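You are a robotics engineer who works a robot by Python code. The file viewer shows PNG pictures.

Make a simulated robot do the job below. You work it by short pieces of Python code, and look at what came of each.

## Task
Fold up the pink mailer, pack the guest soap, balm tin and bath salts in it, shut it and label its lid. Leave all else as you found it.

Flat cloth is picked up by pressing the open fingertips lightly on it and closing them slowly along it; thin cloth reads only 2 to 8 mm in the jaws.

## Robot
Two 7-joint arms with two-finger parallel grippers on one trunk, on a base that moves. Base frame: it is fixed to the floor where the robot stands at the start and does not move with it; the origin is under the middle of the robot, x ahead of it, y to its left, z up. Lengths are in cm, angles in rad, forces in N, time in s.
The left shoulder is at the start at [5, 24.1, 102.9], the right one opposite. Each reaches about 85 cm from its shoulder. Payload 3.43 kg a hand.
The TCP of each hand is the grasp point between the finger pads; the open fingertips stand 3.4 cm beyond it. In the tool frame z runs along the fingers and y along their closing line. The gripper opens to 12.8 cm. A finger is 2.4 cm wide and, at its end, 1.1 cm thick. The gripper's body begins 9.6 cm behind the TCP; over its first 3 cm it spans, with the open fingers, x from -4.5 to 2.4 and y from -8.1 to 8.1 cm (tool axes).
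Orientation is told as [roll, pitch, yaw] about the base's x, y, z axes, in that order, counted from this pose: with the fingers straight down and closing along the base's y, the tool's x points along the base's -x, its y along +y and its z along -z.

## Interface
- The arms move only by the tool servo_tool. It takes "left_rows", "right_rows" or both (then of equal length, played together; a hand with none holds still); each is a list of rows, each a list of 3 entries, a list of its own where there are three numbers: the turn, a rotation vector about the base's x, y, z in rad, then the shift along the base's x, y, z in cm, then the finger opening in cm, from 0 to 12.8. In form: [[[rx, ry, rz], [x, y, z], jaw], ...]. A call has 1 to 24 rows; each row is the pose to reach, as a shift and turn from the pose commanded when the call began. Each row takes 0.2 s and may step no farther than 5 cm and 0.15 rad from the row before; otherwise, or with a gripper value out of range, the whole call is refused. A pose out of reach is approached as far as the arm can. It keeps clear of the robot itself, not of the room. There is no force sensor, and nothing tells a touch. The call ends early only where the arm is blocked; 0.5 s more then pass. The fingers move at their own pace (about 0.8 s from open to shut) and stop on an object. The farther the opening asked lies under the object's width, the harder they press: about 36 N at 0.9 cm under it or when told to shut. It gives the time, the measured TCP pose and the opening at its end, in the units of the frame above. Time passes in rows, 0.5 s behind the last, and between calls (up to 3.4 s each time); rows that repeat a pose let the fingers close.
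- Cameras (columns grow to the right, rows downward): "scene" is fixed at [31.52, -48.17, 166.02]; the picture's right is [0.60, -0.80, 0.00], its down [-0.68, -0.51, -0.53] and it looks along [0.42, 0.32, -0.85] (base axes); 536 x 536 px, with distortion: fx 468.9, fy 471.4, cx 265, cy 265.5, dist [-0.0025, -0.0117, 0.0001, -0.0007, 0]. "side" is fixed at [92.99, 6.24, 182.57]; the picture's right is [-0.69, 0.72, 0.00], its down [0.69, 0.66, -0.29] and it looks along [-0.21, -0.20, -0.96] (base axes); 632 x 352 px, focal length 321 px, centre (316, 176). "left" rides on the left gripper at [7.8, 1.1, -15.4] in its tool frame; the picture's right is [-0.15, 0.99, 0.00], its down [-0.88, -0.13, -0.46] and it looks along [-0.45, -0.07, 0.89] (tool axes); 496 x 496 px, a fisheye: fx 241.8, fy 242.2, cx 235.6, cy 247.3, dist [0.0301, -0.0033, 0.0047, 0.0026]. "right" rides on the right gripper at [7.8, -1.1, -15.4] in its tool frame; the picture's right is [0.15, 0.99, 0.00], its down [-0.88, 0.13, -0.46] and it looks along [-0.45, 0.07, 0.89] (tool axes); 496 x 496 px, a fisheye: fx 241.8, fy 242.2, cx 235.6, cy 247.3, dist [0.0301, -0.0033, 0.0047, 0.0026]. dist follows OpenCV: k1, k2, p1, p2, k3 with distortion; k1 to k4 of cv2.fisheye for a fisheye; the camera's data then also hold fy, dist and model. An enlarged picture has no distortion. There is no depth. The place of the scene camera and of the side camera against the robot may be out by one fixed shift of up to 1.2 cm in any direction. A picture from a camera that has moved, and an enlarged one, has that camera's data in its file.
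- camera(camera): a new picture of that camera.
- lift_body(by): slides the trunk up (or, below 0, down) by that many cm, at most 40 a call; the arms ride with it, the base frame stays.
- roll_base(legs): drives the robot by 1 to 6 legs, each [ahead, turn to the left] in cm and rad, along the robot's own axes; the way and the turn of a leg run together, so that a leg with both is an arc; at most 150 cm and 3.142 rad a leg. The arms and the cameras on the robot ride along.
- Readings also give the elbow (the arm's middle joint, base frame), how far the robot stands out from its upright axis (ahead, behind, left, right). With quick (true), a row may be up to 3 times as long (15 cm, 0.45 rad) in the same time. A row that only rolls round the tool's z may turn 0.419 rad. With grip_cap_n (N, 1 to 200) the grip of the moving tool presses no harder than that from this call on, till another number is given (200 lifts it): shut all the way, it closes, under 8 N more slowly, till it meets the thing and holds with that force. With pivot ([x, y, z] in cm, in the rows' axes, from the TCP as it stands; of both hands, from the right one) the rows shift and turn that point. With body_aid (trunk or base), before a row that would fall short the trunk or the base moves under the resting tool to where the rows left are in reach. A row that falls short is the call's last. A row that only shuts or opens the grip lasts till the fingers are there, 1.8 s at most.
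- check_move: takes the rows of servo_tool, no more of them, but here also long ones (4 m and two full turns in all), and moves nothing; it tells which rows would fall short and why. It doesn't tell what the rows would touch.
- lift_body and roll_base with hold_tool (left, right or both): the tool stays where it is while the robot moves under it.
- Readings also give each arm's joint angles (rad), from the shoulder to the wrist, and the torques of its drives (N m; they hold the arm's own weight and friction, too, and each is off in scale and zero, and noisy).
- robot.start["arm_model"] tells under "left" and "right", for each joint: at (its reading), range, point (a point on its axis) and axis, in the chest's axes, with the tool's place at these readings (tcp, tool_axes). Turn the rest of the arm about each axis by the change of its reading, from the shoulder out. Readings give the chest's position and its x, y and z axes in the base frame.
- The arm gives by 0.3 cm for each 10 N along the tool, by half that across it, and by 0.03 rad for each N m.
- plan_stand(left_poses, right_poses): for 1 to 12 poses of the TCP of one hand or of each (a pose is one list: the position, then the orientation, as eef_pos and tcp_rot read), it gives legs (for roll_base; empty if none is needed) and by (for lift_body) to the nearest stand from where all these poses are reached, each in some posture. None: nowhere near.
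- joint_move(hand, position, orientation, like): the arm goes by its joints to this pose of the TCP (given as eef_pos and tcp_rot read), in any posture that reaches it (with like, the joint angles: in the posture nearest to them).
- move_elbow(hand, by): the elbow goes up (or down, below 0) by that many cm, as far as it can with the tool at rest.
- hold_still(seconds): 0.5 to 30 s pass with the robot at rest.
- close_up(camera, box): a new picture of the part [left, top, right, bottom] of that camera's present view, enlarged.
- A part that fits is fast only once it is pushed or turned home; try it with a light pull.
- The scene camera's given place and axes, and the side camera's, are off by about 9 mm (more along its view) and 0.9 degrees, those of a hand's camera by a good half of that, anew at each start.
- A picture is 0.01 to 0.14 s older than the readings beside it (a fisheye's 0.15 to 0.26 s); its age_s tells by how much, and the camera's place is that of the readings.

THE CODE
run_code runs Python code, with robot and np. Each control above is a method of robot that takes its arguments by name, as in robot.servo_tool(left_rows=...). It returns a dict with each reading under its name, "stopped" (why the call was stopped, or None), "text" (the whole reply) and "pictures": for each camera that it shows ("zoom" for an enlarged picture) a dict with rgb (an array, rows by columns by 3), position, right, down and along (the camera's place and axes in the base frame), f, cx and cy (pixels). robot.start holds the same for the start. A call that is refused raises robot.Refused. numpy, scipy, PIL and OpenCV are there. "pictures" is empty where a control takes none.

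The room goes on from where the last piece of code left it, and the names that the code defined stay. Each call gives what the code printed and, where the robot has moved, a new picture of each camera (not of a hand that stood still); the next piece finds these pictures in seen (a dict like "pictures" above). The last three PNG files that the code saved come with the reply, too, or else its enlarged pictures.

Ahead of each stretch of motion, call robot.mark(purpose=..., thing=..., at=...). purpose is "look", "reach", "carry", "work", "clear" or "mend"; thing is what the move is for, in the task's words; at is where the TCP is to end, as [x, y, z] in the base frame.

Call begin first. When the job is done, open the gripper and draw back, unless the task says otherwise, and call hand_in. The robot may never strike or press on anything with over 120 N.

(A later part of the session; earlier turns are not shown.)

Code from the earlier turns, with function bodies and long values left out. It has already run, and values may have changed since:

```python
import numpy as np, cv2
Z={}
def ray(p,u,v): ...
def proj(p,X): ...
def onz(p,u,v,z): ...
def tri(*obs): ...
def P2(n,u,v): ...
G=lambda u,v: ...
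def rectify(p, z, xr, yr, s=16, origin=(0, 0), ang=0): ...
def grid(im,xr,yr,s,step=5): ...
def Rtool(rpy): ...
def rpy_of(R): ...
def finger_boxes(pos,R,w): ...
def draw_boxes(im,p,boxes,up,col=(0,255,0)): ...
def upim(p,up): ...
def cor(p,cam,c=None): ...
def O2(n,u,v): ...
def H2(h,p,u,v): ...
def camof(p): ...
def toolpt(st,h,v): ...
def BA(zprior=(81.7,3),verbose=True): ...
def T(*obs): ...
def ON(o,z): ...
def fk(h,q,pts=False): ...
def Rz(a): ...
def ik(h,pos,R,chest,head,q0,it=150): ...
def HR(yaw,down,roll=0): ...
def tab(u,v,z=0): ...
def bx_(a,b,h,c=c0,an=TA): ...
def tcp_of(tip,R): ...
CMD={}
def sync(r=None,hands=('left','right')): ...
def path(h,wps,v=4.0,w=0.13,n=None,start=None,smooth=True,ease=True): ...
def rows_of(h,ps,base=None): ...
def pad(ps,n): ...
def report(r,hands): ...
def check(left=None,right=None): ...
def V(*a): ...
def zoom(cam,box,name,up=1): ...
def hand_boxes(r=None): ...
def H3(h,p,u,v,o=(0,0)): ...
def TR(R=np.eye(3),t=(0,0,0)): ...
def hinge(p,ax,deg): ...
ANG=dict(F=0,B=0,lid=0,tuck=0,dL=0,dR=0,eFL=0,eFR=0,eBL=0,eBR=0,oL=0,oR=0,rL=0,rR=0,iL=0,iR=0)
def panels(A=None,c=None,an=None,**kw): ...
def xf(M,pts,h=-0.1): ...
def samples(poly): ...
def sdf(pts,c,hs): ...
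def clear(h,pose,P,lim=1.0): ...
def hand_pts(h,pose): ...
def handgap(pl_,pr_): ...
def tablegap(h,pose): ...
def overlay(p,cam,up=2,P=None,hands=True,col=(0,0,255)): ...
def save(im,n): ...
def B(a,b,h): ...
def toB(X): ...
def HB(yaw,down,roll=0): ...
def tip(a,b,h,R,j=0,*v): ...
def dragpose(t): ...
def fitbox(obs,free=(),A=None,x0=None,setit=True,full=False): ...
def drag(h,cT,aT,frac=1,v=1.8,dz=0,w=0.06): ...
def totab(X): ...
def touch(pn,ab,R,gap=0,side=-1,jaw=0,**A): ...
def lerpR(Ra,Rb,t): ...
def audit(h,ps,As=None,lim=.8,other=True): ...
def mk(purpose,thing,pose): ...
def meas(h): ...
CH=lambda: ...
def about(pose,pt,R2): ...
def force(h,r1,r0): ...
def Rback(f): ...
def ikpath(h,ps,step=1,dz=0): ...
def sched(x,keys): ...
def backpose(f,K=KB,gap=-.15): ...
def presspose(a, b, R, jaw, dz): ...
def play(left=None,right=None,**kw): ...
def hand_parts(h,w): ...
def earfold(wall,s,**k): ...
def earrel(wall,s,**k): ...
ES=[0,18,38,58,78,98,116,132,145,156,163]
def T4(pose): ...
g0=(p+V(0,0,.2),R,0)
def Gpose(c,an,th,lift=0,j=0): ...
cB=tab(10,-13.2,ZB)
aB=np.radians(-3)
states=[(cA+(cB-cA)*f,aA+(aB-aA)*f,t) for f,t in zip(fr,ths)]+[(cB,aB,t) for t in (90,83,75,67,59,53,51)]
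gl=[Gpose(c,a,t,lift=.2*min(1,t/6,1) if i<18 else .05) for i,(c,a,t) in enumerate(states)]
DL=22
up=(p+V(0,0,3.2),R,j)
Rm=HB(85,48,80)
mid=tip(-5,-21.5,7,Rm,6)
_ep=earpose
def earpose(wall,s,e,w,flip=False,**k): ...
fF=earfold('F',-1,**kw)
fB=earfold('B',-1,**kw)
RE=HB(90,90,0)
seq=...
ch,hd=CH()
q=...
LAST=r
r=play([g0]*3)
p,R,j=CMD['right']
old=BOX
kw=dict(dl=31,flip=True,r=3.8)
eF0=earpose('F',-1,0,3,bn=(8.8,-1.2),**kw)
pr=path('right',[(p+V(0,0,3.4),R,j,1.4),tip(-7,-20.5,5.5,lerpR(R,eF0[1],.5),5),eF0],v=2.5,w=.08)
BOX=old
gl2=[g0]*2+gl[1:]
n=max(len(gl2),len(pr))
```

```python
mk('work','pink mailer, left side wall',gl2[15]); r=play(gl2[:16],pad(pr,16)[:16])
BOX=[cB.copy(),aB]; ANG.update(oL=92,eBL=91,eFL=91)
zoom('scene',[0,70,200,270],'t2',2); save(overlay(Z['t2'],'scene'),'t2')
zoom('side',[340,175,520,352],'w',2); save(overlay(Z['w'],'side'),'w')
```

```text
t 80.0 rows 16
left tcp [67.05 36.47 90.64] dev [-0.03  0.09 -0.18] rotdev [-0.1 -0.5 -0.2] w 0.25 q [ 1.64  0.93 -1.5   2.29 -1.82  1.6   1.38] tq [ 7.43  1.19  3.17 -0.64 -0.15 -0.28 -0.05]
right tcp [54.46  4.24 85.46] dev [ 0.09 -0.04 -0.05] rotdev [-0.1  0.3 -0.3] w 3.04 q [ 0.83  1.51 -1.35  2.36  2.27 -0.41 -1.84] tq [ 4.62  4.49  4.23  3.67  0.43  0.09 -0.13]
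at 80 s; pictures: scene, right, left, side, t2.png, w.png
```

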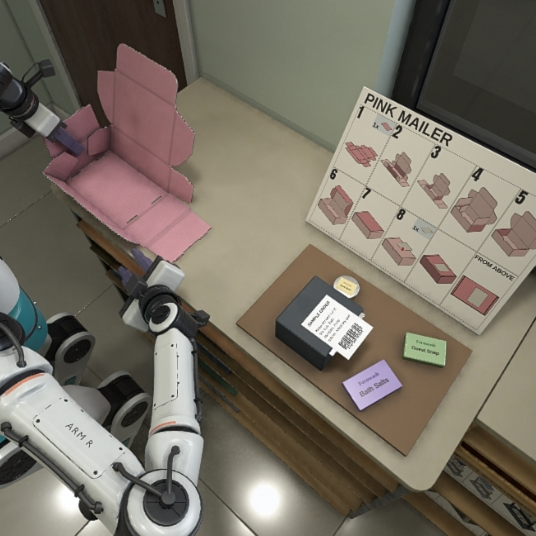

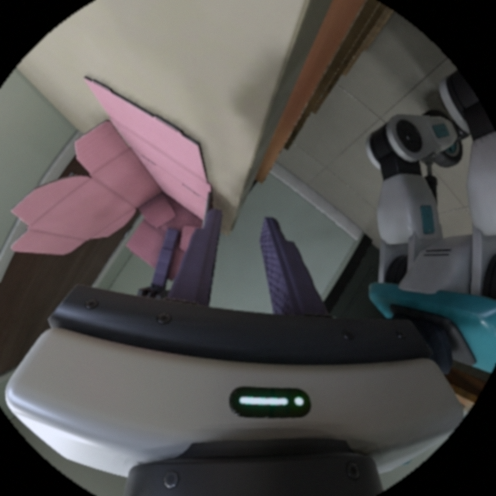

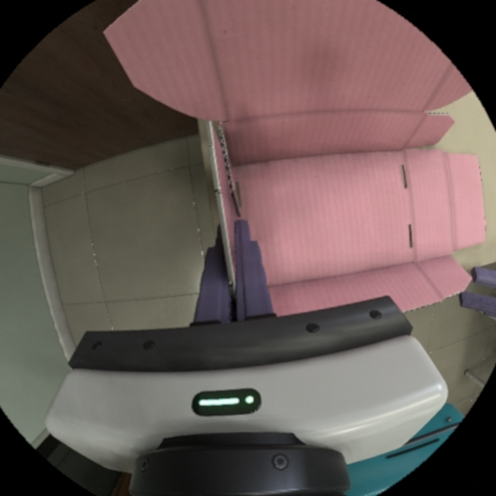

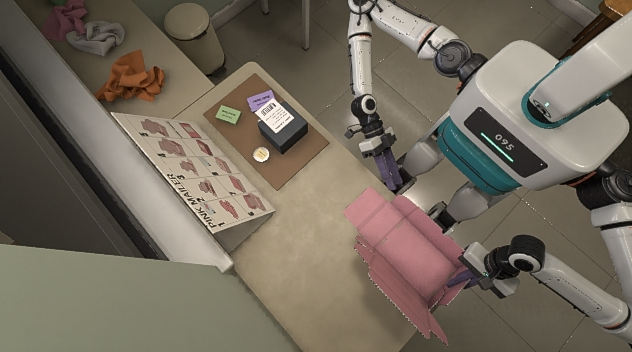

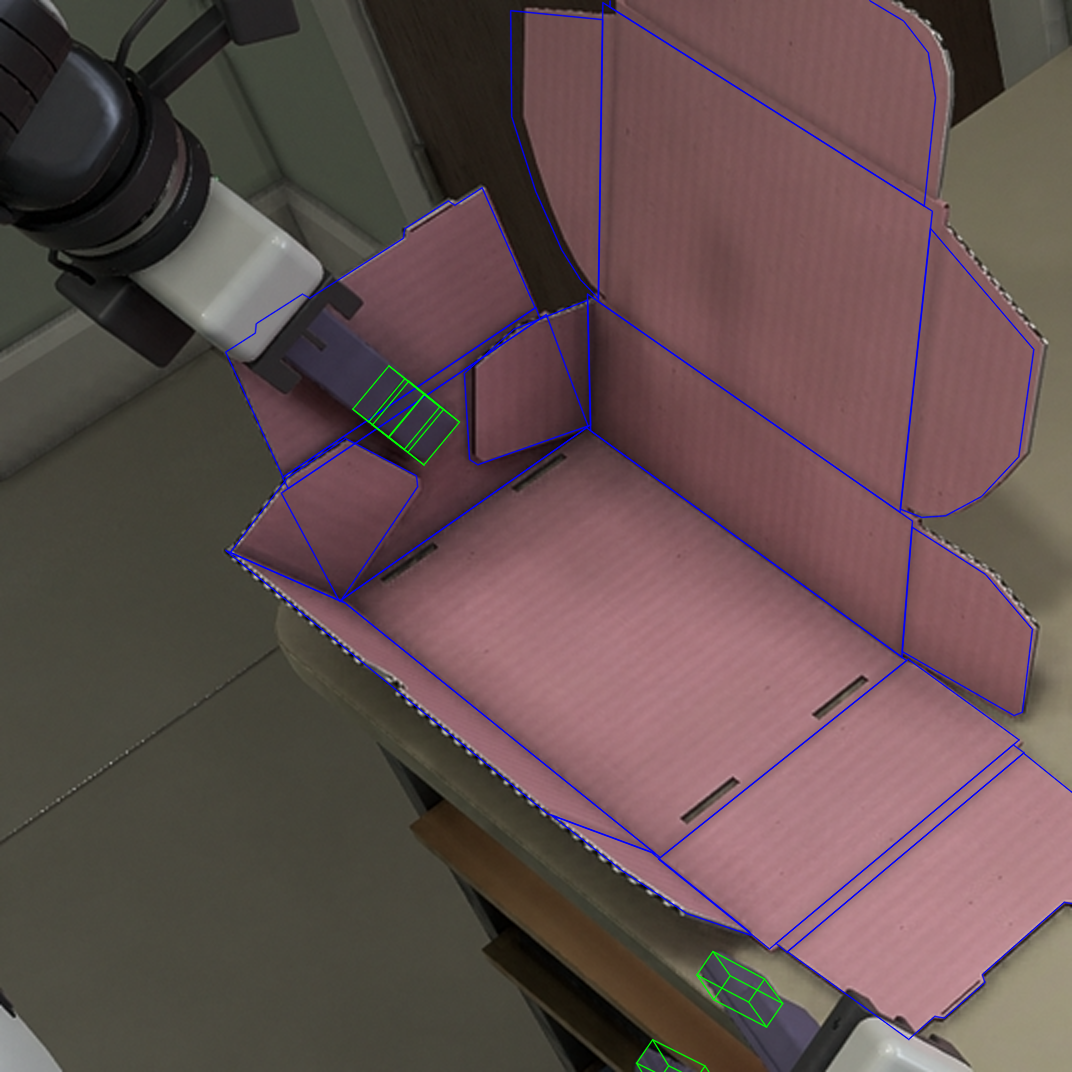

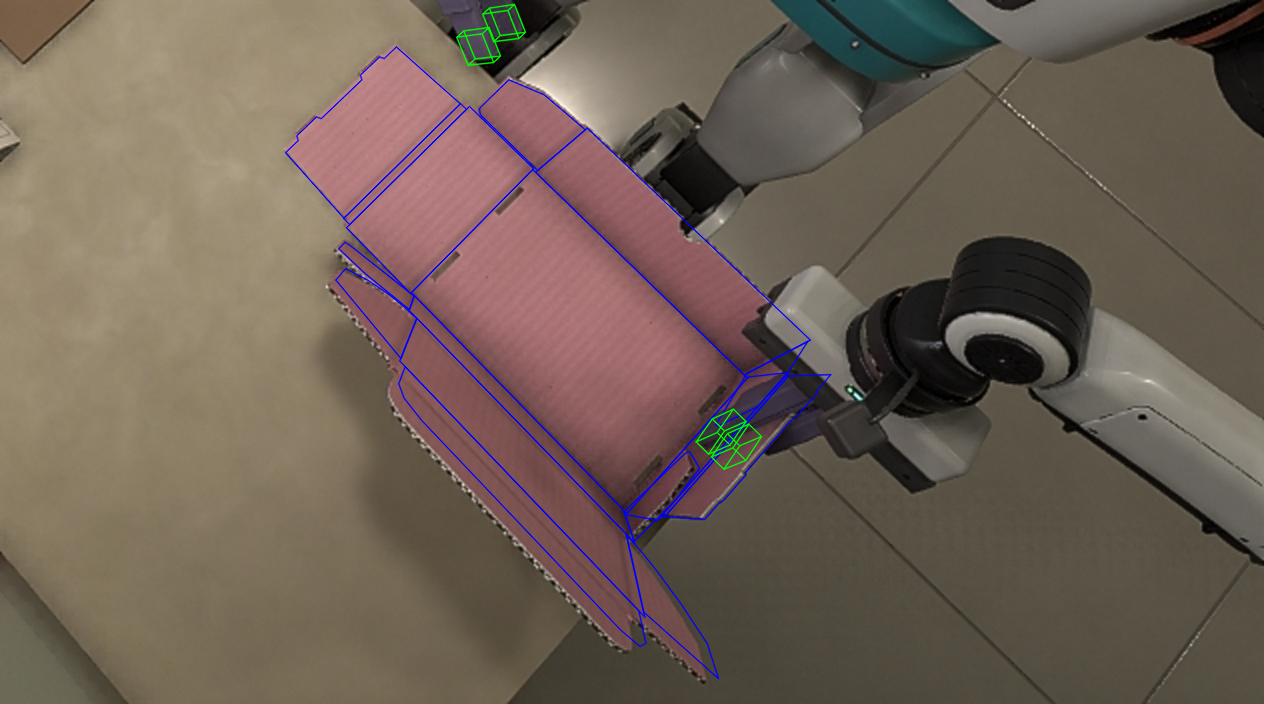

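```python
ANG.update(B=69.8,lid=-2.5,F=61.5,eBR=-6)
WS=[3.2,4.2,5,5,5,5,4.6,3.6,2.6,1.8,1.3]
fF=earfold('F',-1,**kw)
ap=path('right',[earpose('F',-1,-6,3.2,gap=.8,**kw)],v=2.5)
audit('right',ap+fF,[{}]*len(ap)+[dict(eFR=e) for e in ES],lim=.15,other=False)
mk('work','pink mailer, right front ear',fF[-1]); r=play(right=ap+fF+[fF[-1]]); ANG['eFR']=163
zoom('left',[330,130,496,330],'t1',1); zoom('scene',[70,180,180,290],'t2',1)
```

```text
0 [-11.8 -17.7   1.6] []  
1 [-12.  -16.2   1.4] []  
2 [-12.3 -14.6   1.3] []  
3 [-11.1 -14.8   1.9] [(-0.05, 'tip-', 'eFR')]  
4 [-10.5 -14.8   2.3] [(-0.04, 'tip-', 'eFR')]  
5 [ -9.6 -14.3   2.8] [(-0.01, 'tip-', 'eFR')]  
6 [ -8.5 -13.4   3.3] [(-0.1, 'tip-', 'eFR')]  
7 [ -7.8 -12.    3.7] [(-0.06, 'tip-', 'eFR')] (1.47, 'tip+') 
8 [ -7.6 -10.5   3.9] [(-0.07, 'tip-', 'eFR')]  
9 [-7.6 -9.2  3.9] [(-0.08, 'tip-', 'eFR')]  
10 [-7.5 -8.2  3.9] [(-0.01, 'tip-', 'eFR')]  
11 [-7.6 -7.4  3.8] [(-0.03, 'fing+', 'F'), (-0.03, 'tip+', 'F'), (-0.03, 'tip+', 'eFR'), (-0.03, 'tip-', 'eFR')]  
12 [-7.9 -6.9  3.7] [(-0.16, 'fing+', 'F'), (-0.16, 'fing+', 'eFR'), (-0.16, 'tip+', 'F'), (-0.16, 'tip+', 'eFR')]  
13 [-8.1 -6.6  3.6] [(-0.18, 'fing+', 'F'), (-0.18, 'fing+', 'eFR'), (-0.18, 'tip+', 'F'), (-0.18, 'tip+', 'eFR')]  
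t 83.6 rows 15
left tcp [67.04 36.5  90.63] dev [-0.04  0.12 -0.19] rotdev [ 0.2 -0.6 -0.1] w 0.25 q [ 1.65  0.93 -1.5   2.29 -1.82  1.61  1.38] tq [ 7.5  -0.77  3.36 -0.53  0.21 -0.67 -0.04]
right tcp [58.45 16.78 87.37] dev [-0.08 -0.01 -0.04] rotdev [ 0.   0.4 -0.1] w 1.3 q [ 0.93  1.   -1.31  2.35  1.19 -0.5  -0.63] tq [ 6.62  2.33  4.73  4.08  0.16  1.02 -0.16]
at 84 s; pictures: scene, right, side, t1.png, t2.png
```

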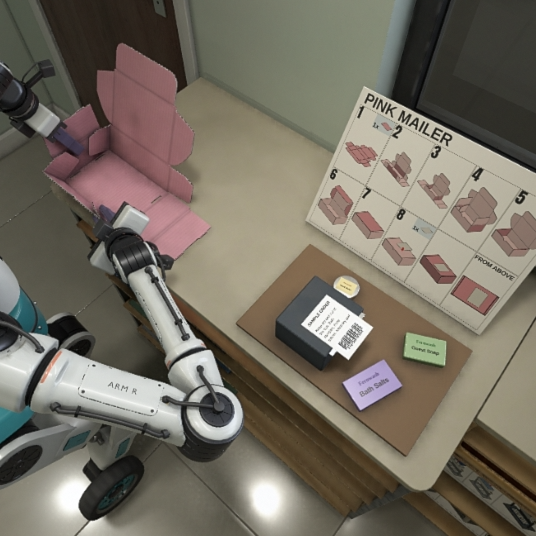

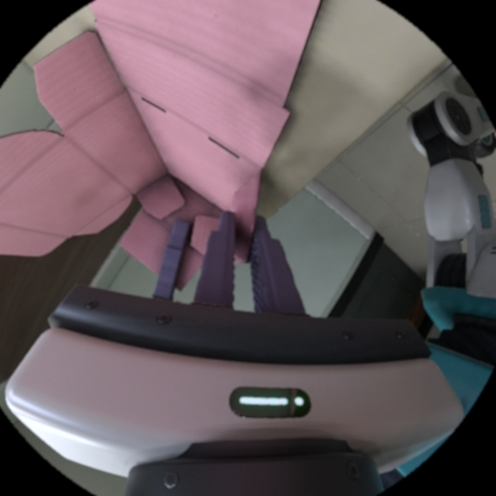

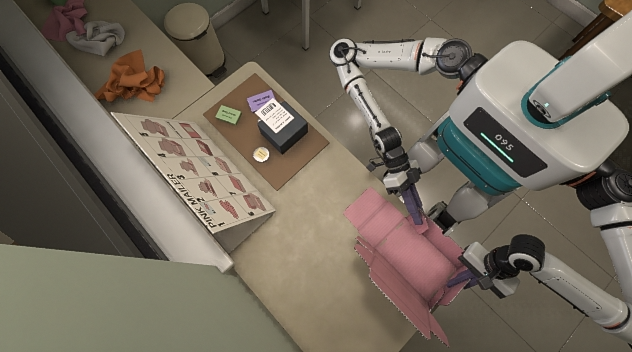

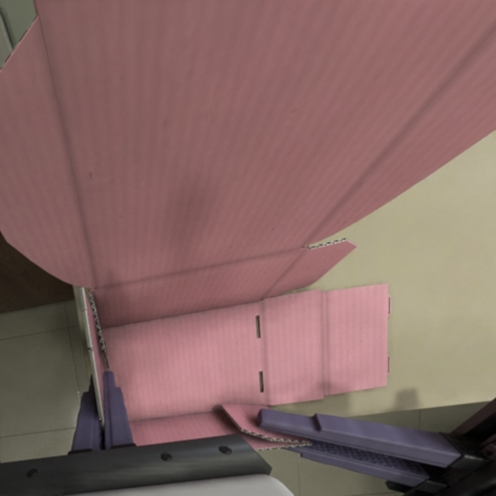

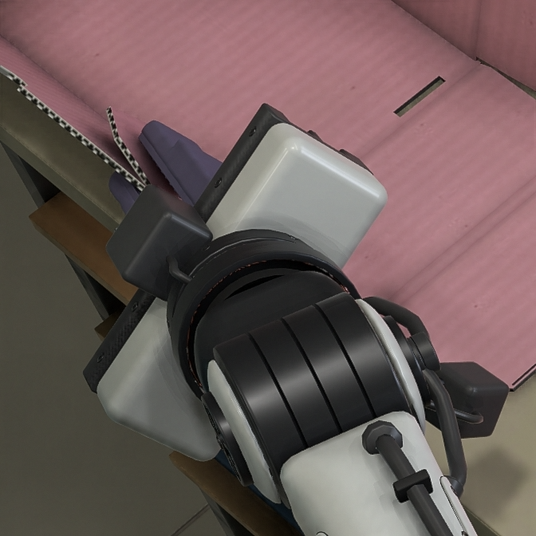

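```python
rel=earrel('F',-1,**kw)[:4]+[earpose('F',-1,60,4,bn=(4.6,3.0),**kw)]
ANG['eFR']=83
fB=earfold('B',-1,**kw)
s0=rel[-1]; e0=earpose('B',-1,-10,3.0,gap=.7,**dict(kw,r=4.2)); e1=earpose('B',-1,0,3.0,bn=(8.3,-1.6),**dict(kw,r=4.4))
ap=path('right',[tip(1,-19.3,4.6,lerpR(s0[1],e0[1],.5),3.2),e1,e0],v=3.8,start=s0)
audit('right',ap+fB[:4],[{}]*len(ap)+[dict(eBR=e) for e in ES],lim=.7,other=False)
check(right=rel+ap+fB)
```

```text
0 [ -6.9 -16.1   3.8] []  
1 [ -4.2 -17.8   4.3] []  
2 [ -1.5 -19.    4.6] []  
3 [  1.4 -19.3   4.6] []  
4 [  5.2 -19.1   4.2] []  
5 [  9.  -18.9   3.5] []  
6 [ 11.6 -18.8   2.9] [] (1.33, 'tip-') 
7 [ 12.2 -16.7   2.5] [] (0.93, 'tip-') 
8 [ 12.2 -14.5   2.4] [] (0.81, 'tip-') 
9 [ 10.8 -14.8   2.5] [(-0.05, 'tip+', 'eBR')] (0.88, 'tip-') 
10 [ 10.1 -14.8   2.8] [(-0.04, 'tip+', 'eBR')] (0.97, 'tip-') 
11 [  9.1 -14.3   3.1] [(-0.03, 'tip+', 'eBR')] (1.18, 'tip-') 
12 [  8.  -13.4   3.5] [(-0.1, 'tip+', 'eBR')]  
25 rows: every row is in reach
at 84 s; pictures: scene, side
```

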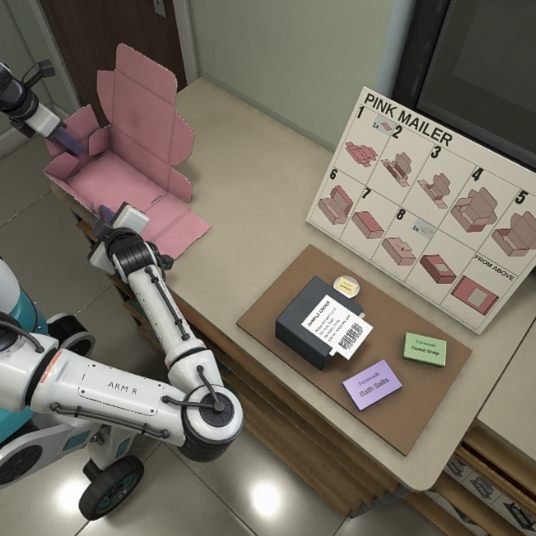

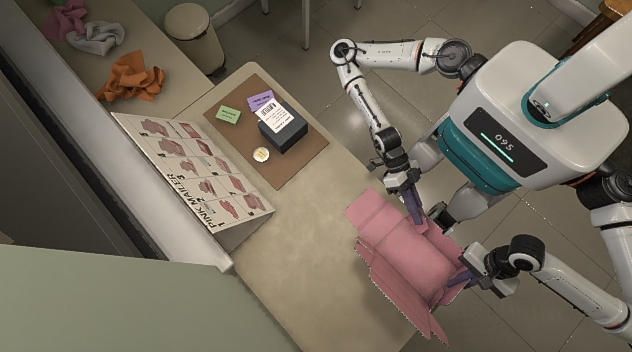

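```python
mk('reach','pink mailer, right back ear',ap[-1]); r=play(right=rel+ap); print(r['right_elbow'])
mk('work','pink mailer, right back ear',fB[-1]); r=play(right=fB+[fB[-1]]); ANG['eBR']=163
zoom('left',[330,70,496,290],'t1',1); zoom('side',[330,180,450,300],'t2',1)
```

```text
t 87.1 rows 14
left tcp [67.04 37.05 90.77] dev [-0.04  0.67 -0.05] rotdev [ 2.2 -0.3  1.2] w 0.3 q [ 1.65  0.92 -1.52  2.29 -1.83  1.64  1.4 ] tq [ 7.92 -4.7   5.51  0.03 -0.14 -4.4  -0.24]
right tcp [79.93  6.82 86.5 ] dev [ 0.09 -0.93  0.16] rotdev [0.2 0.2 0.2] w 2.95 q [ 1.27  0.42 -1.26  0.74  2.33 -1.49 -1.22] tq [13.3  -7.86  3.11  7.09  2.22  0.02  0.01]
[53.66, -17.32, 100.95]
t 89.6 rows 12
left tcp [67.01 36.36 90.64] dev [-0.07 -0.02 -0.18] rotdev [ 0.2 -0.3 -0.2] w 0.26 q [ 1.65  0.93 -1.5   2.29 -1.82  1.6   1.37] tq [ 7.51  0.18  3.44 -1.3  -0.26 -0.76  0.05]
right tcp [75.47 15.98 87.66] dev [-0.08  0.09  0.02] rotdev [-0.3 -0.  -0.1] w 1.3 q [ 1.23  0.48 -1.29  1.19  2.27 -1.2  -0.95] tq [14.38 -0.8   5.59  3.01  1.37  0.02 -0.11]
at 90 s; pictures: scene, right, side, t1.png, t2.png
```

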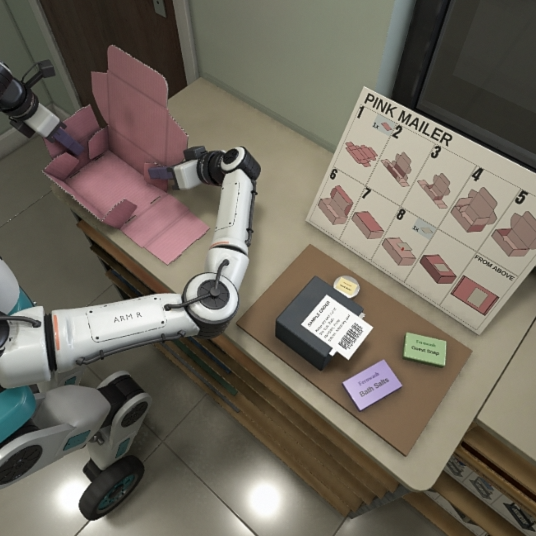

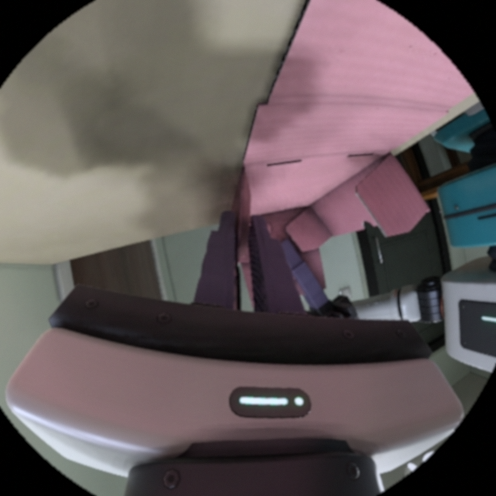

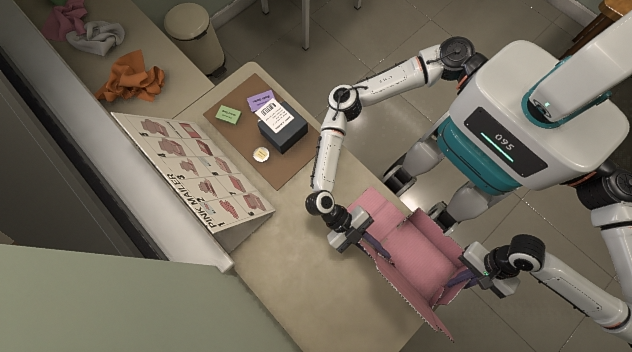

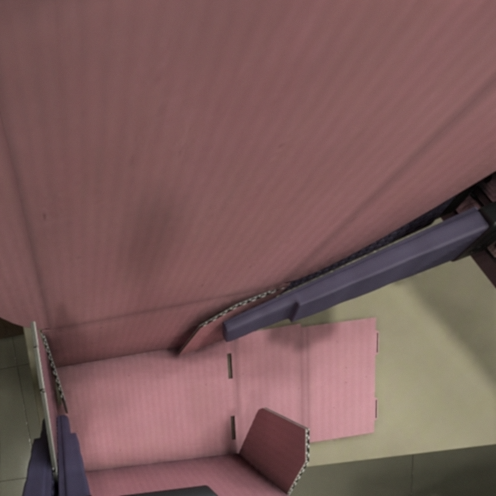

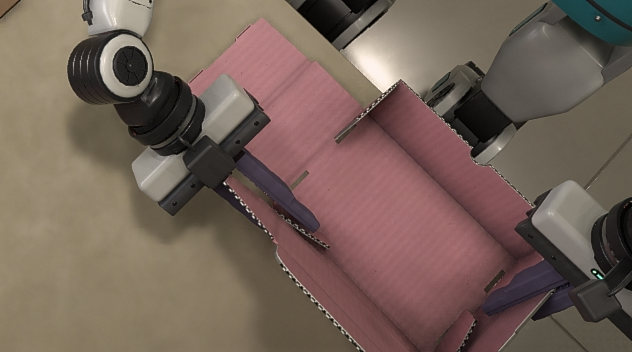

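```python
rel=earrel('B',-1,**kw)[:4]+[earpose('B',-1,60,5,bn=(4.4,3.6),**dict(kw,r=4.6))]
mk('clear','pink mailer, right back ear',rel[-1]); r=play(right=rel)
ANG.update(eBR=84,eFR=84)
zoom('left',[190,70,496,320],'t1',2); zoom('side',[340,175,520,352],'w',2)
```

```text
t 91.1 rows 5
left tcp [67.03 36.29 90.59] dev [-0.05 -0.09 -0.23] rotdev [-0.3 -0.5 -0.5] w 0.26 q [ 1.64  0.94 -1.5   2.29 -1.82  1.6   1.37] tq [ 7.92  0.95  2.7  -1.11 -0.13  0.22  0.04]
right tcp [75.87  7.39 88.26] dev [ 0.31 -0.19 -0.07] rotdev [ 0.1  0.3 -0.2] w 4.99 q [ 1.23  0.6  -1.25  1.12  2.33 -1.36 -1.06] tq [14.8   1.41  5.12  3.29  1.04  0.03 -0.07]
at 91 s; pictures: scene, right, side, t1.png, w.png
```

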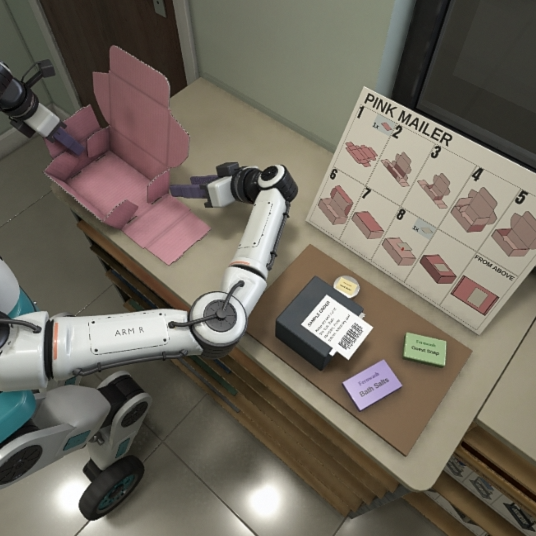

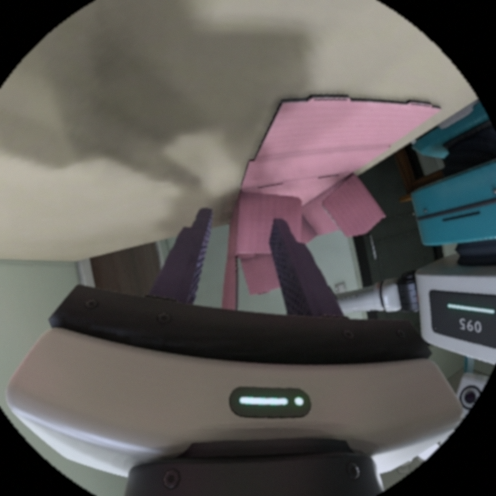

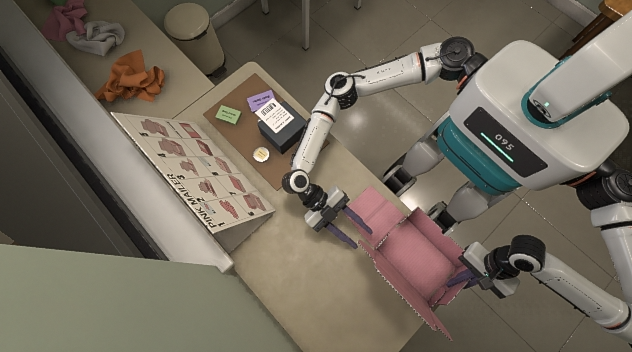

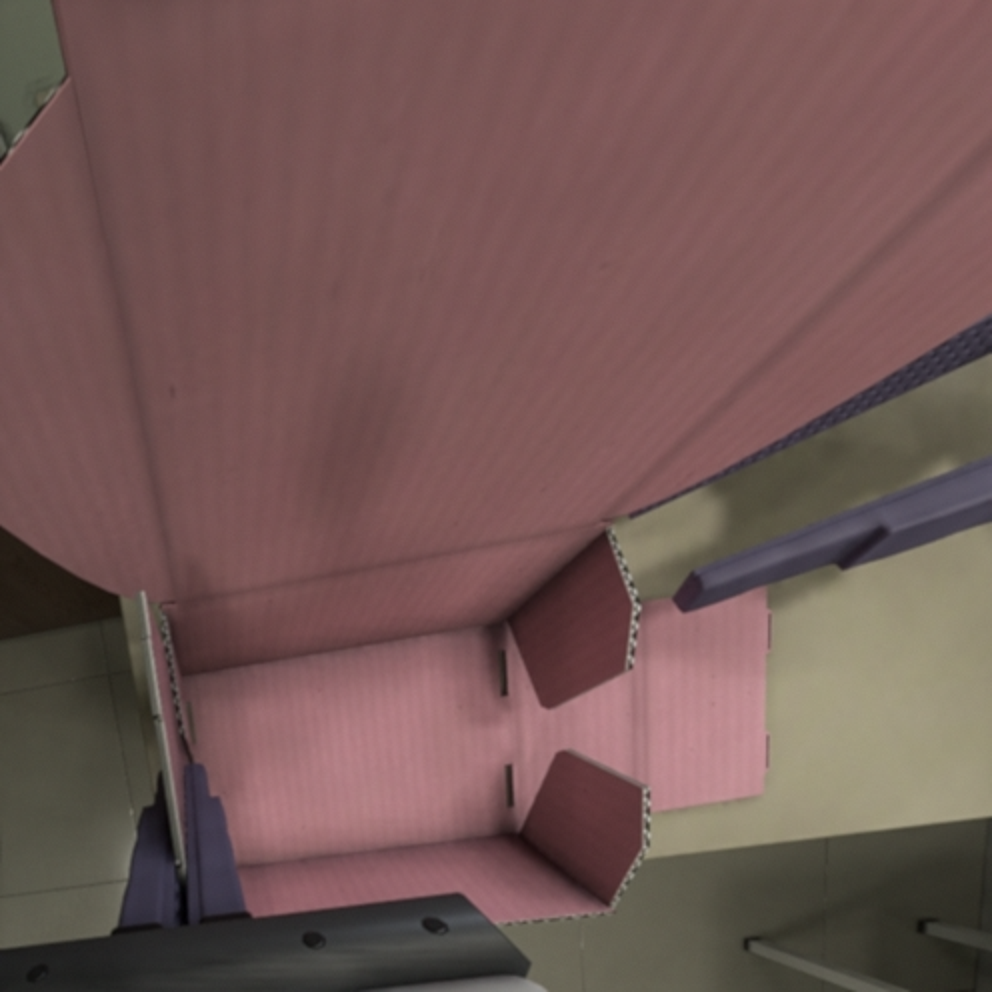

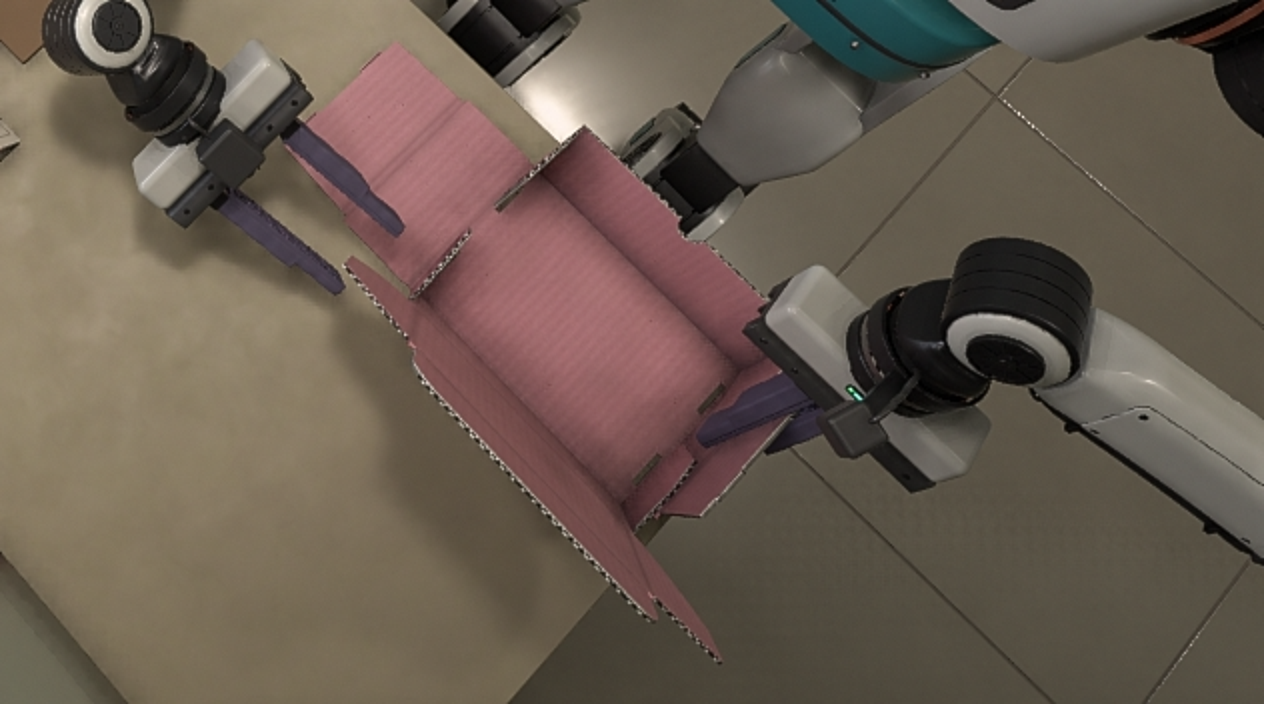

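```python
_=fitbox([('base',(-3.6,10.15),O2('w',711,399)),('base',(3.6,10.15),O2('w',648,469)),('iR',(-6.3,-25.05),O2('w',397,42)),('oR',(-7,-17.65),O2('w',468,102)),('oR',(7,-17.65),O2('w',346,223)),
('F',(-13.8,-10.5,-.1),O2('w',584,126)),('eBR',(13.55,-10.5,-.1),O2('w',411,297)),('eBR',(11.9,-17,-.1),O2('w',470,232)),('eFR',(-7.6,-17,-.1),O2('w',499,209)),('dR',(24.35,-15.75,-.1),O2('w',344,264)),('dL',(24.35,15.75,-.1),O2('w',720,662)),('lid',(27.15,-9.75,-.1),O2('w',411,345)),
('eBR',(13.55,-10.5,-.1),O2('t1',609,528)),('eBR',(13.25,-14.4,-.1),O2('t1',638,607)),('eBR',(11.9,-17,-.1),O2('t1',631,670)),('eFR',(-11.9,-17,-.1),O2('t1',647,787)),('eFR',(-13.25,-14.4,-.1),O2('t1',646,858)),('F',(-13.8,-10.5,-.1),O2('t1',613,911)),
('base',(3.6,-10.15),O2('t1',504,673)),('base',(-3.6,-10.15),O2('t1',510,786)),('iR',(-6.3,-25.05),O2('t1',765,794)),('eBL',(13.55,10.5,-.1),O2('t1',163,605))],['B','F','lid','eBR','eFR','dR','dL'])
P=panels()
for n,pts in (('eFR',[(-13.55,-10.5),(-13.25,-14.4),(-11.9,-17),(-7.6,-17)]),('eBR',[(13.55,-10.5),(13.25,-14.4),(11.9,-17),(7.6,-17)])):
    print(n,toB(xf(P[n][0],pts)).round(2).tolist())
    print('  upright',toB(xf(panels(F=90,B=90)[n][0],pts)).round(2).tolist())
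```

```text
box [67.8  25.55 82.28] yaw -3.45  {'B': np.float64(74.1), 'F': np.float64(62.3), 'lid': np.float64(-2.6), 'eBR': np.float64(85.8), 'eFR': np.float64(89.6), 'dR': np.float64(-0.0), 'dL': np.float64(-1.1)} res [0.08 0.11 0.03 0.12 0.11 0.17 0.23 0.12 0.08 0.05 0.18 0.2  0.11 0.12
 0.08 0.17 0.32 0.2  0.02 0.1  0.07 0.26]
eFR [[-9.99, -10.5, 5.79], [-6.39, -10.53, 7.33], [-3.46, -10.54, 7.35], [-1.47, -10.54, 3.54]]
  upright [[-6.9, -10.5, 6.55], [-3.0, -10.53, 6.25], [-0.4, -10.54, 4.9], [-0.4, -10.54, 0.6]]
eBR [[8.72, -10.5, 6.3], [4.9, -10.78, 7.07], [2.03, -10.97, 6.48], [0.86, -10.97, 2.35]]
  upright [[6.9, -10.5, 6.55], [3.01, -10.78, 6.25], [0.42, -10.97, 4.9], [0.42, -10.97, 0.6]]
at 91 s; pictures: none, as the robot has not moved
```

```python
RE=HB(90,90,0)
p,R,j=CMD['right']
pr=path('right',[tip(3.0,-17.6,7.2,lerpR(R,RE,.25),6),tip(-1.0,-15,9.3,lerpR(R,RE,.7),10),tip(-1.2,-10.7,8.6,RE,12.8)],v=2.5,w=.14)
gl3=[Gpose(cB,aB,t,lift=l) for t,l in ((89,.2),(83,.2),(75.5,.2),(68,.15),(60.5,.1),(54,.05),(51,.05))]
audit('right',pr,lim=1.0,other=False); ikpath('right',pr,2)
```

```text
0 [  7.1 -15.5   5. ] []  
1 [  5.1 -16.8   6.1] []  
2 [  3.5 -17.5   6.9] []  
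3 [  2.  -17.7   7.7] []  
4 [  0.6 -17.1   8.5] []  
5 [ -0.5 -16.1   9.1] []  
6 [ -1.  -15.    9.3] []  
7 [ -1.1 -13.6   9.1] []  
8 [ -1.2 -11.7   8.8] []  
9 [ -1.2 -10.7   8.6] []  
right ik err,margin [(0.0, 0.58), (0.0, 0.54), (0.0, 0.51), (0.0, 0.47), (0.0, 0.44)] last q [ 1.82  0.34 -1.58  1.67  1.84 -1.57 -0.26] elbow [ 55. -15. 116.]
at 91 s; pictures: none, as the robot has not moved
```

```python
mk('reach','pink mailer, right ears',pr[-1]); r=play(gl3,pr)
ANG.update(oL=51,eBL=86,eFL=84)
zoom('side',[340,175,520,352],'w',2); save(overlay(Z['w'],'side'),'w')
zoom('right',[130,110,370,320],'t1',2); save(overlay(Z['t1'],'right'),'t1')
```

```text
t 93.6 rows 10
left tcp [67.41 41.93 88.68] dev [ 0.04 -0.05 -0.11] rotdev [-0.1 -0.2 -0.3] w 0.26 q [ 1.34  1.56 -1.45  2.19 -1.27  0.79  0.62] tq [ 3.89  3.63  3.47 -0.51 -0.05 -0.42  0.18]
right tcp [65.92 14.96 94.18] dev [-0.04  0.02 -0.1 ] rotdev [-0.1 -0.2 -0.1] w 12.77 q [ 1.81  0.27 -1.58  1.64  1.8  -1.61 -0.22] tq [12.5   1.08  5.29 -0.17  0.09 -0.03 -0.07]
at 94 s; pictures: scene, right, left, side, w.png, t1.png
```

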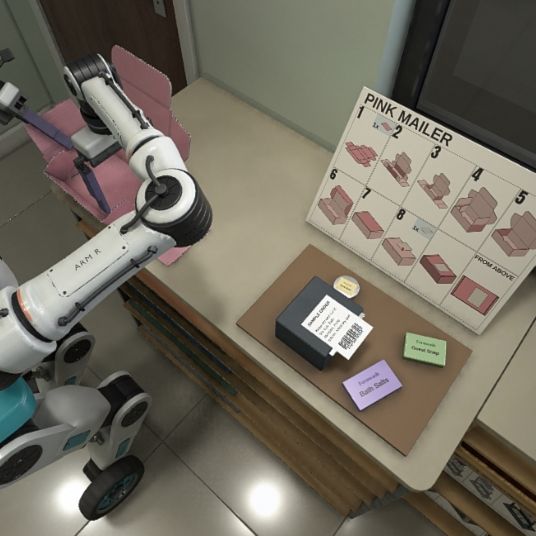

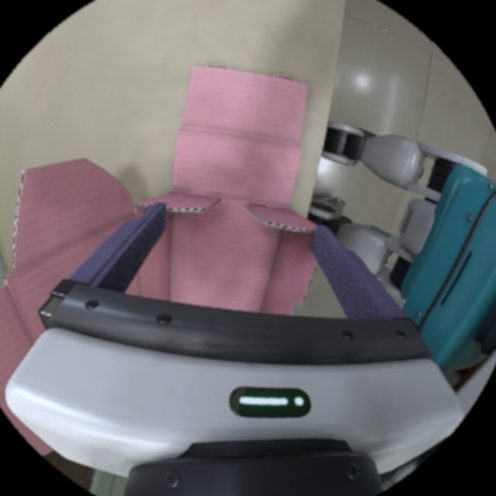

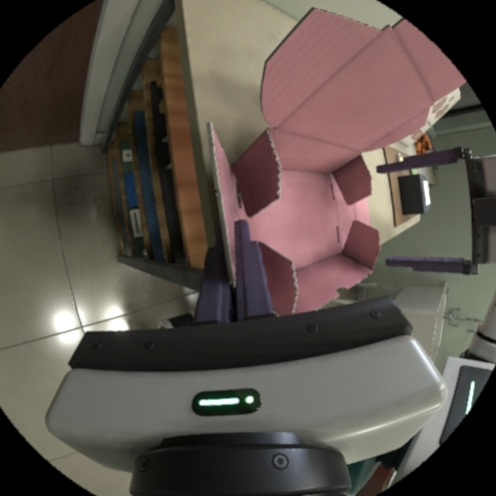

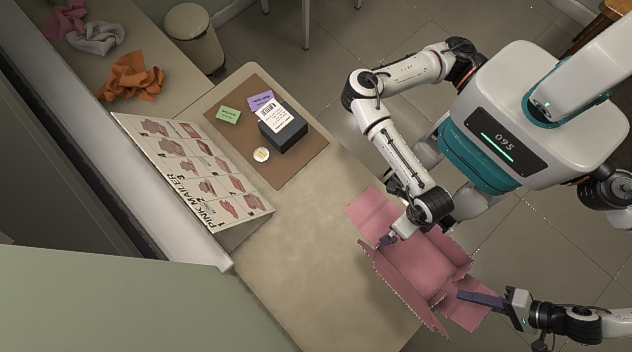

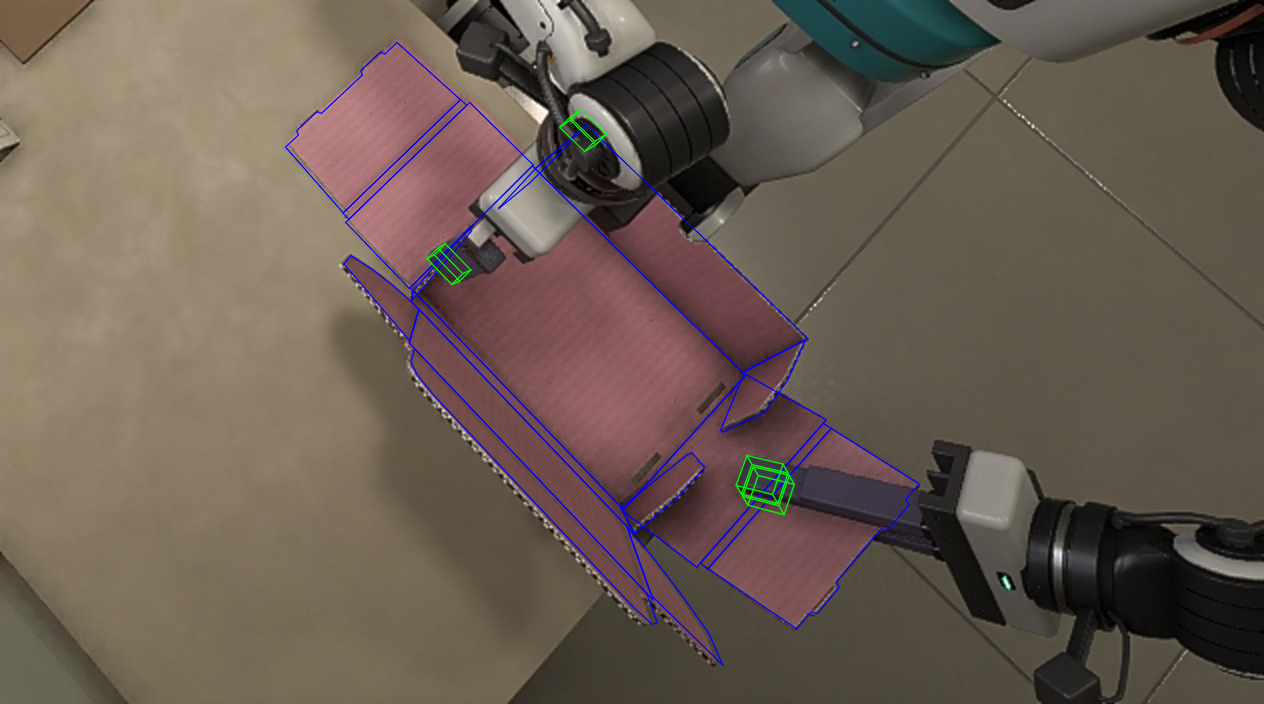

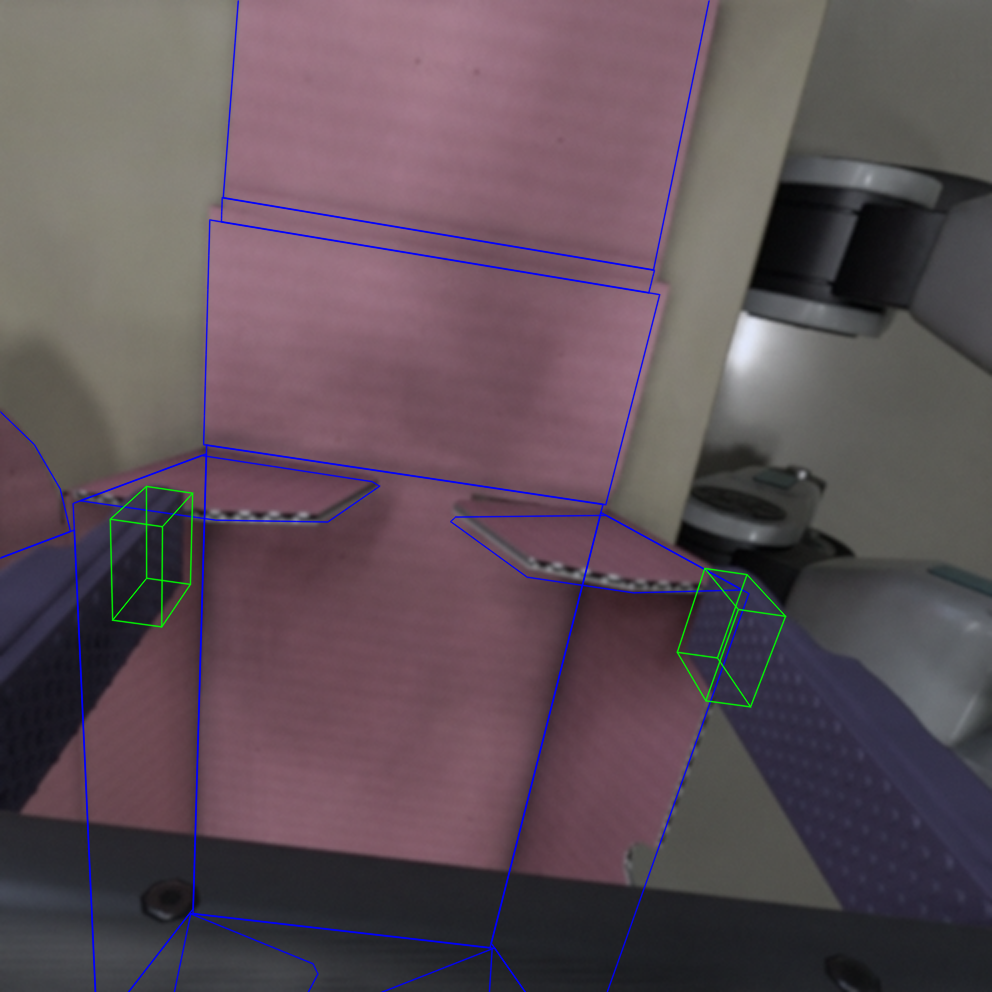

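```python
pr=[tip(a,-10.8,h+.08,RE,w) for a,h,w in [(-1.2,7.7,12.8),(-1.2,7.1,11.8),(-1.0,6.95,10.0),(-.7,6.85,8.2),(-.35,6.7,6.5),(-.1,6.5,5.1),(0,6.35,4.0),(0,6.2,3.5),(0,6.15,3.5)]]
mk('work','pink mailer, right ears (hold walls upright)',pr[-1]); r=play(right=pr)
ANG.update(F=87,B=87,eFR=87)
zoom('left',[200,90,450,330],'t1',2); save(overlay(Z['t1'],'left'),'t1')
zoom('scene',[20,110,170,260],'t2',1)
```

```text
t 95.4 rows 9
left tcp [67.42 41.92 88.66] dev [ 0.05 -0.06 -0.13] rotdev [ 0.  -0.5 -0. ] w 0.26 q [ 1.34  1.57 -1.46  2.19 -1.29  0.78  0.63] tq [ 3.53  2.9   3.29 -0.17  0.29 -0.06  0.08]
right tcp [67.05 14.81 92.17] dev [-0.1   0.04  0.26] rotdev [-0.  -0.1 -0.1] w 3.45 q [ 1.77  0.26 -1.6   1.61  1.76 -1.59 -0.26] tq [ 9.66 -0.18  2.88 -0.69 -0.53  0.43 -0.08]
at 95 s; pictures: scene, right, side, t1.png, t2.png
```

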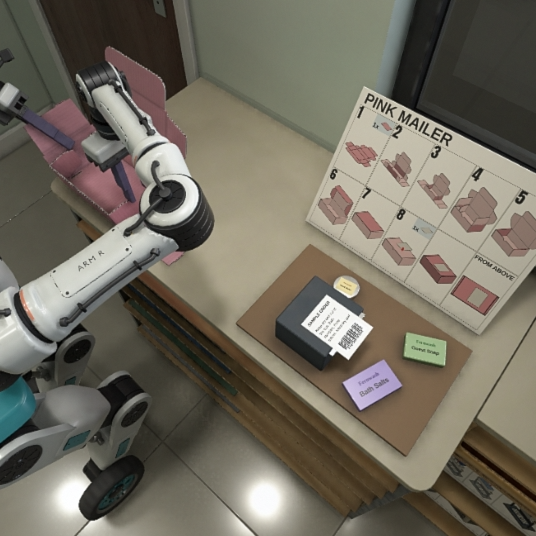

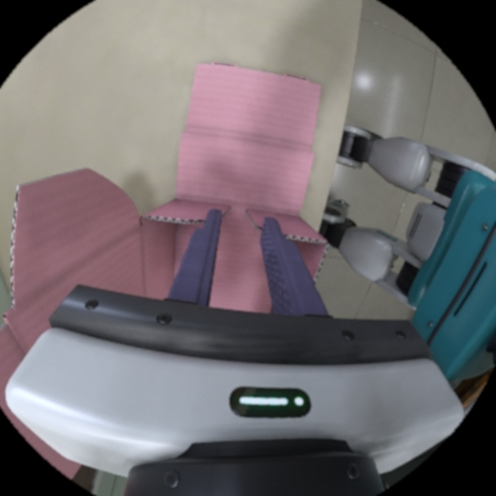

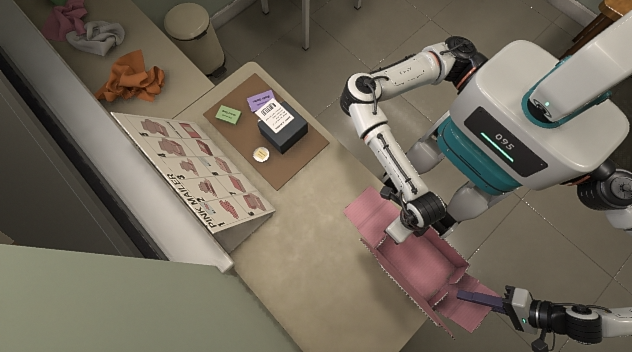

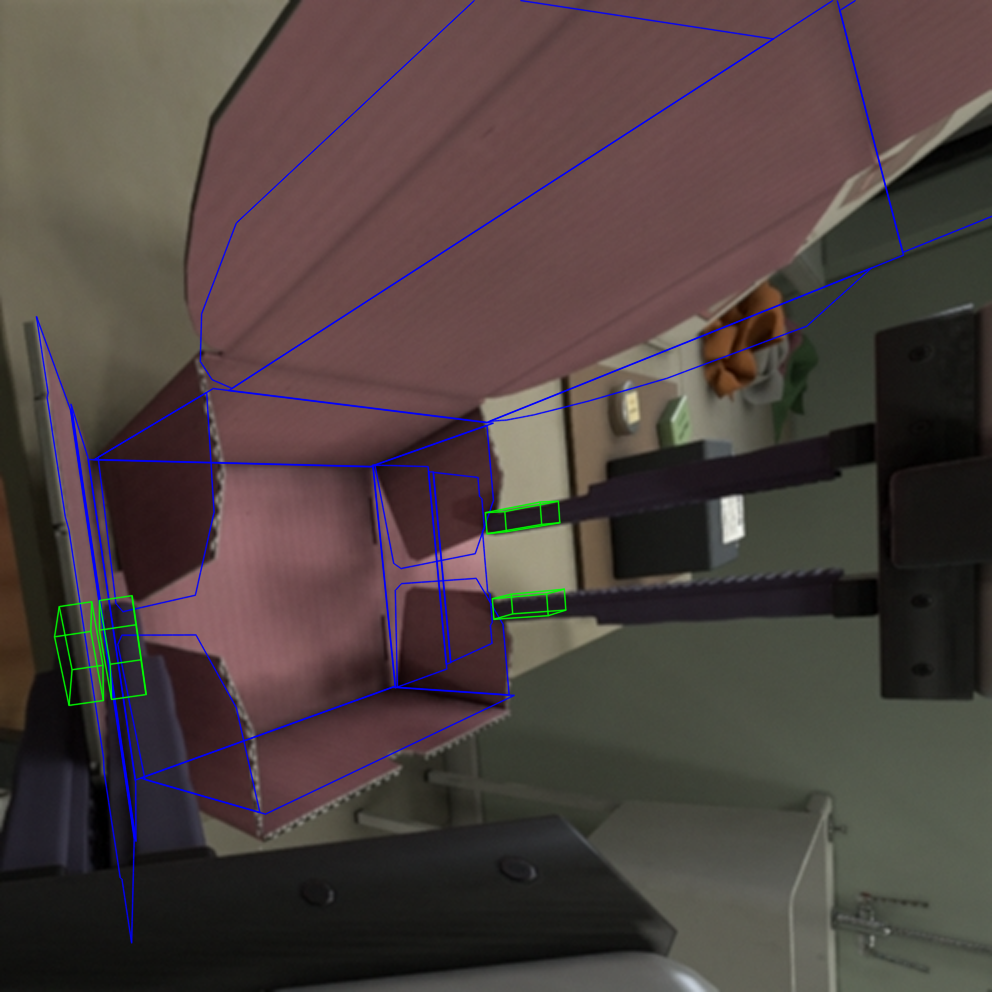

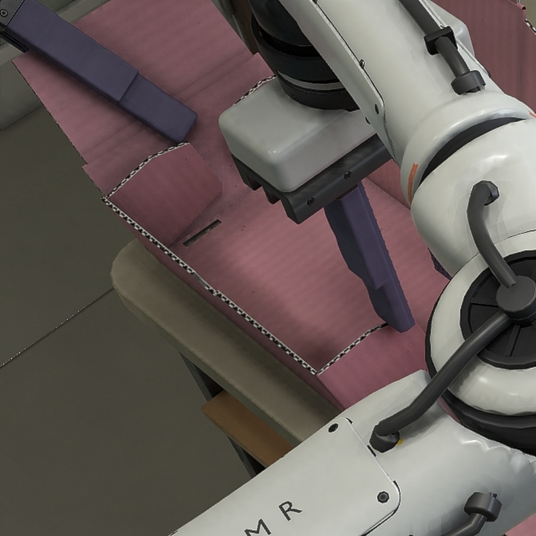

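```python
pr=[tip(a,-10.8,h+.08,RE,w) for a,h,w in [(0,5.85,3.5),(0,5.7,2.7),(0,5.55,1.9),(0,5.45,1.9)]]
r=play(right=pr)
zoom('left',[200,90,450,330],'t1',2); save(overlay(Z['t1'],'left'),'t1')
zoom('right',[130,130,350,300],'t2',2)
```

```text
t 96.3 rows 4
left tcp [67.41 41.92 88.66] dev [ 0.04 -0.06 -0.13] rotdev [-0.1 -0.6 -0. ] w 0.26 q [ 1.34  1.57 -1.46  2.19 -1.29  0.78  0.63] tq [ 3.98  3.2   3.24  0.16  0.18 -0.2   0.05]
right tcp [67.06 14.75 91.73] dev [-0.09 -0.02  0.52] rotdev [-0.2 -0.1 -0.1] w 1.82 q [ 1.76  0.26 -1.61  1.61  1.75 -1.58 -0.26] tq [ 9.05  0.49  2.68  0.32 -0.25  0.29 -0.1 ]
at 96 s; pictures: scene, right, side, t1.png, t2.png
```

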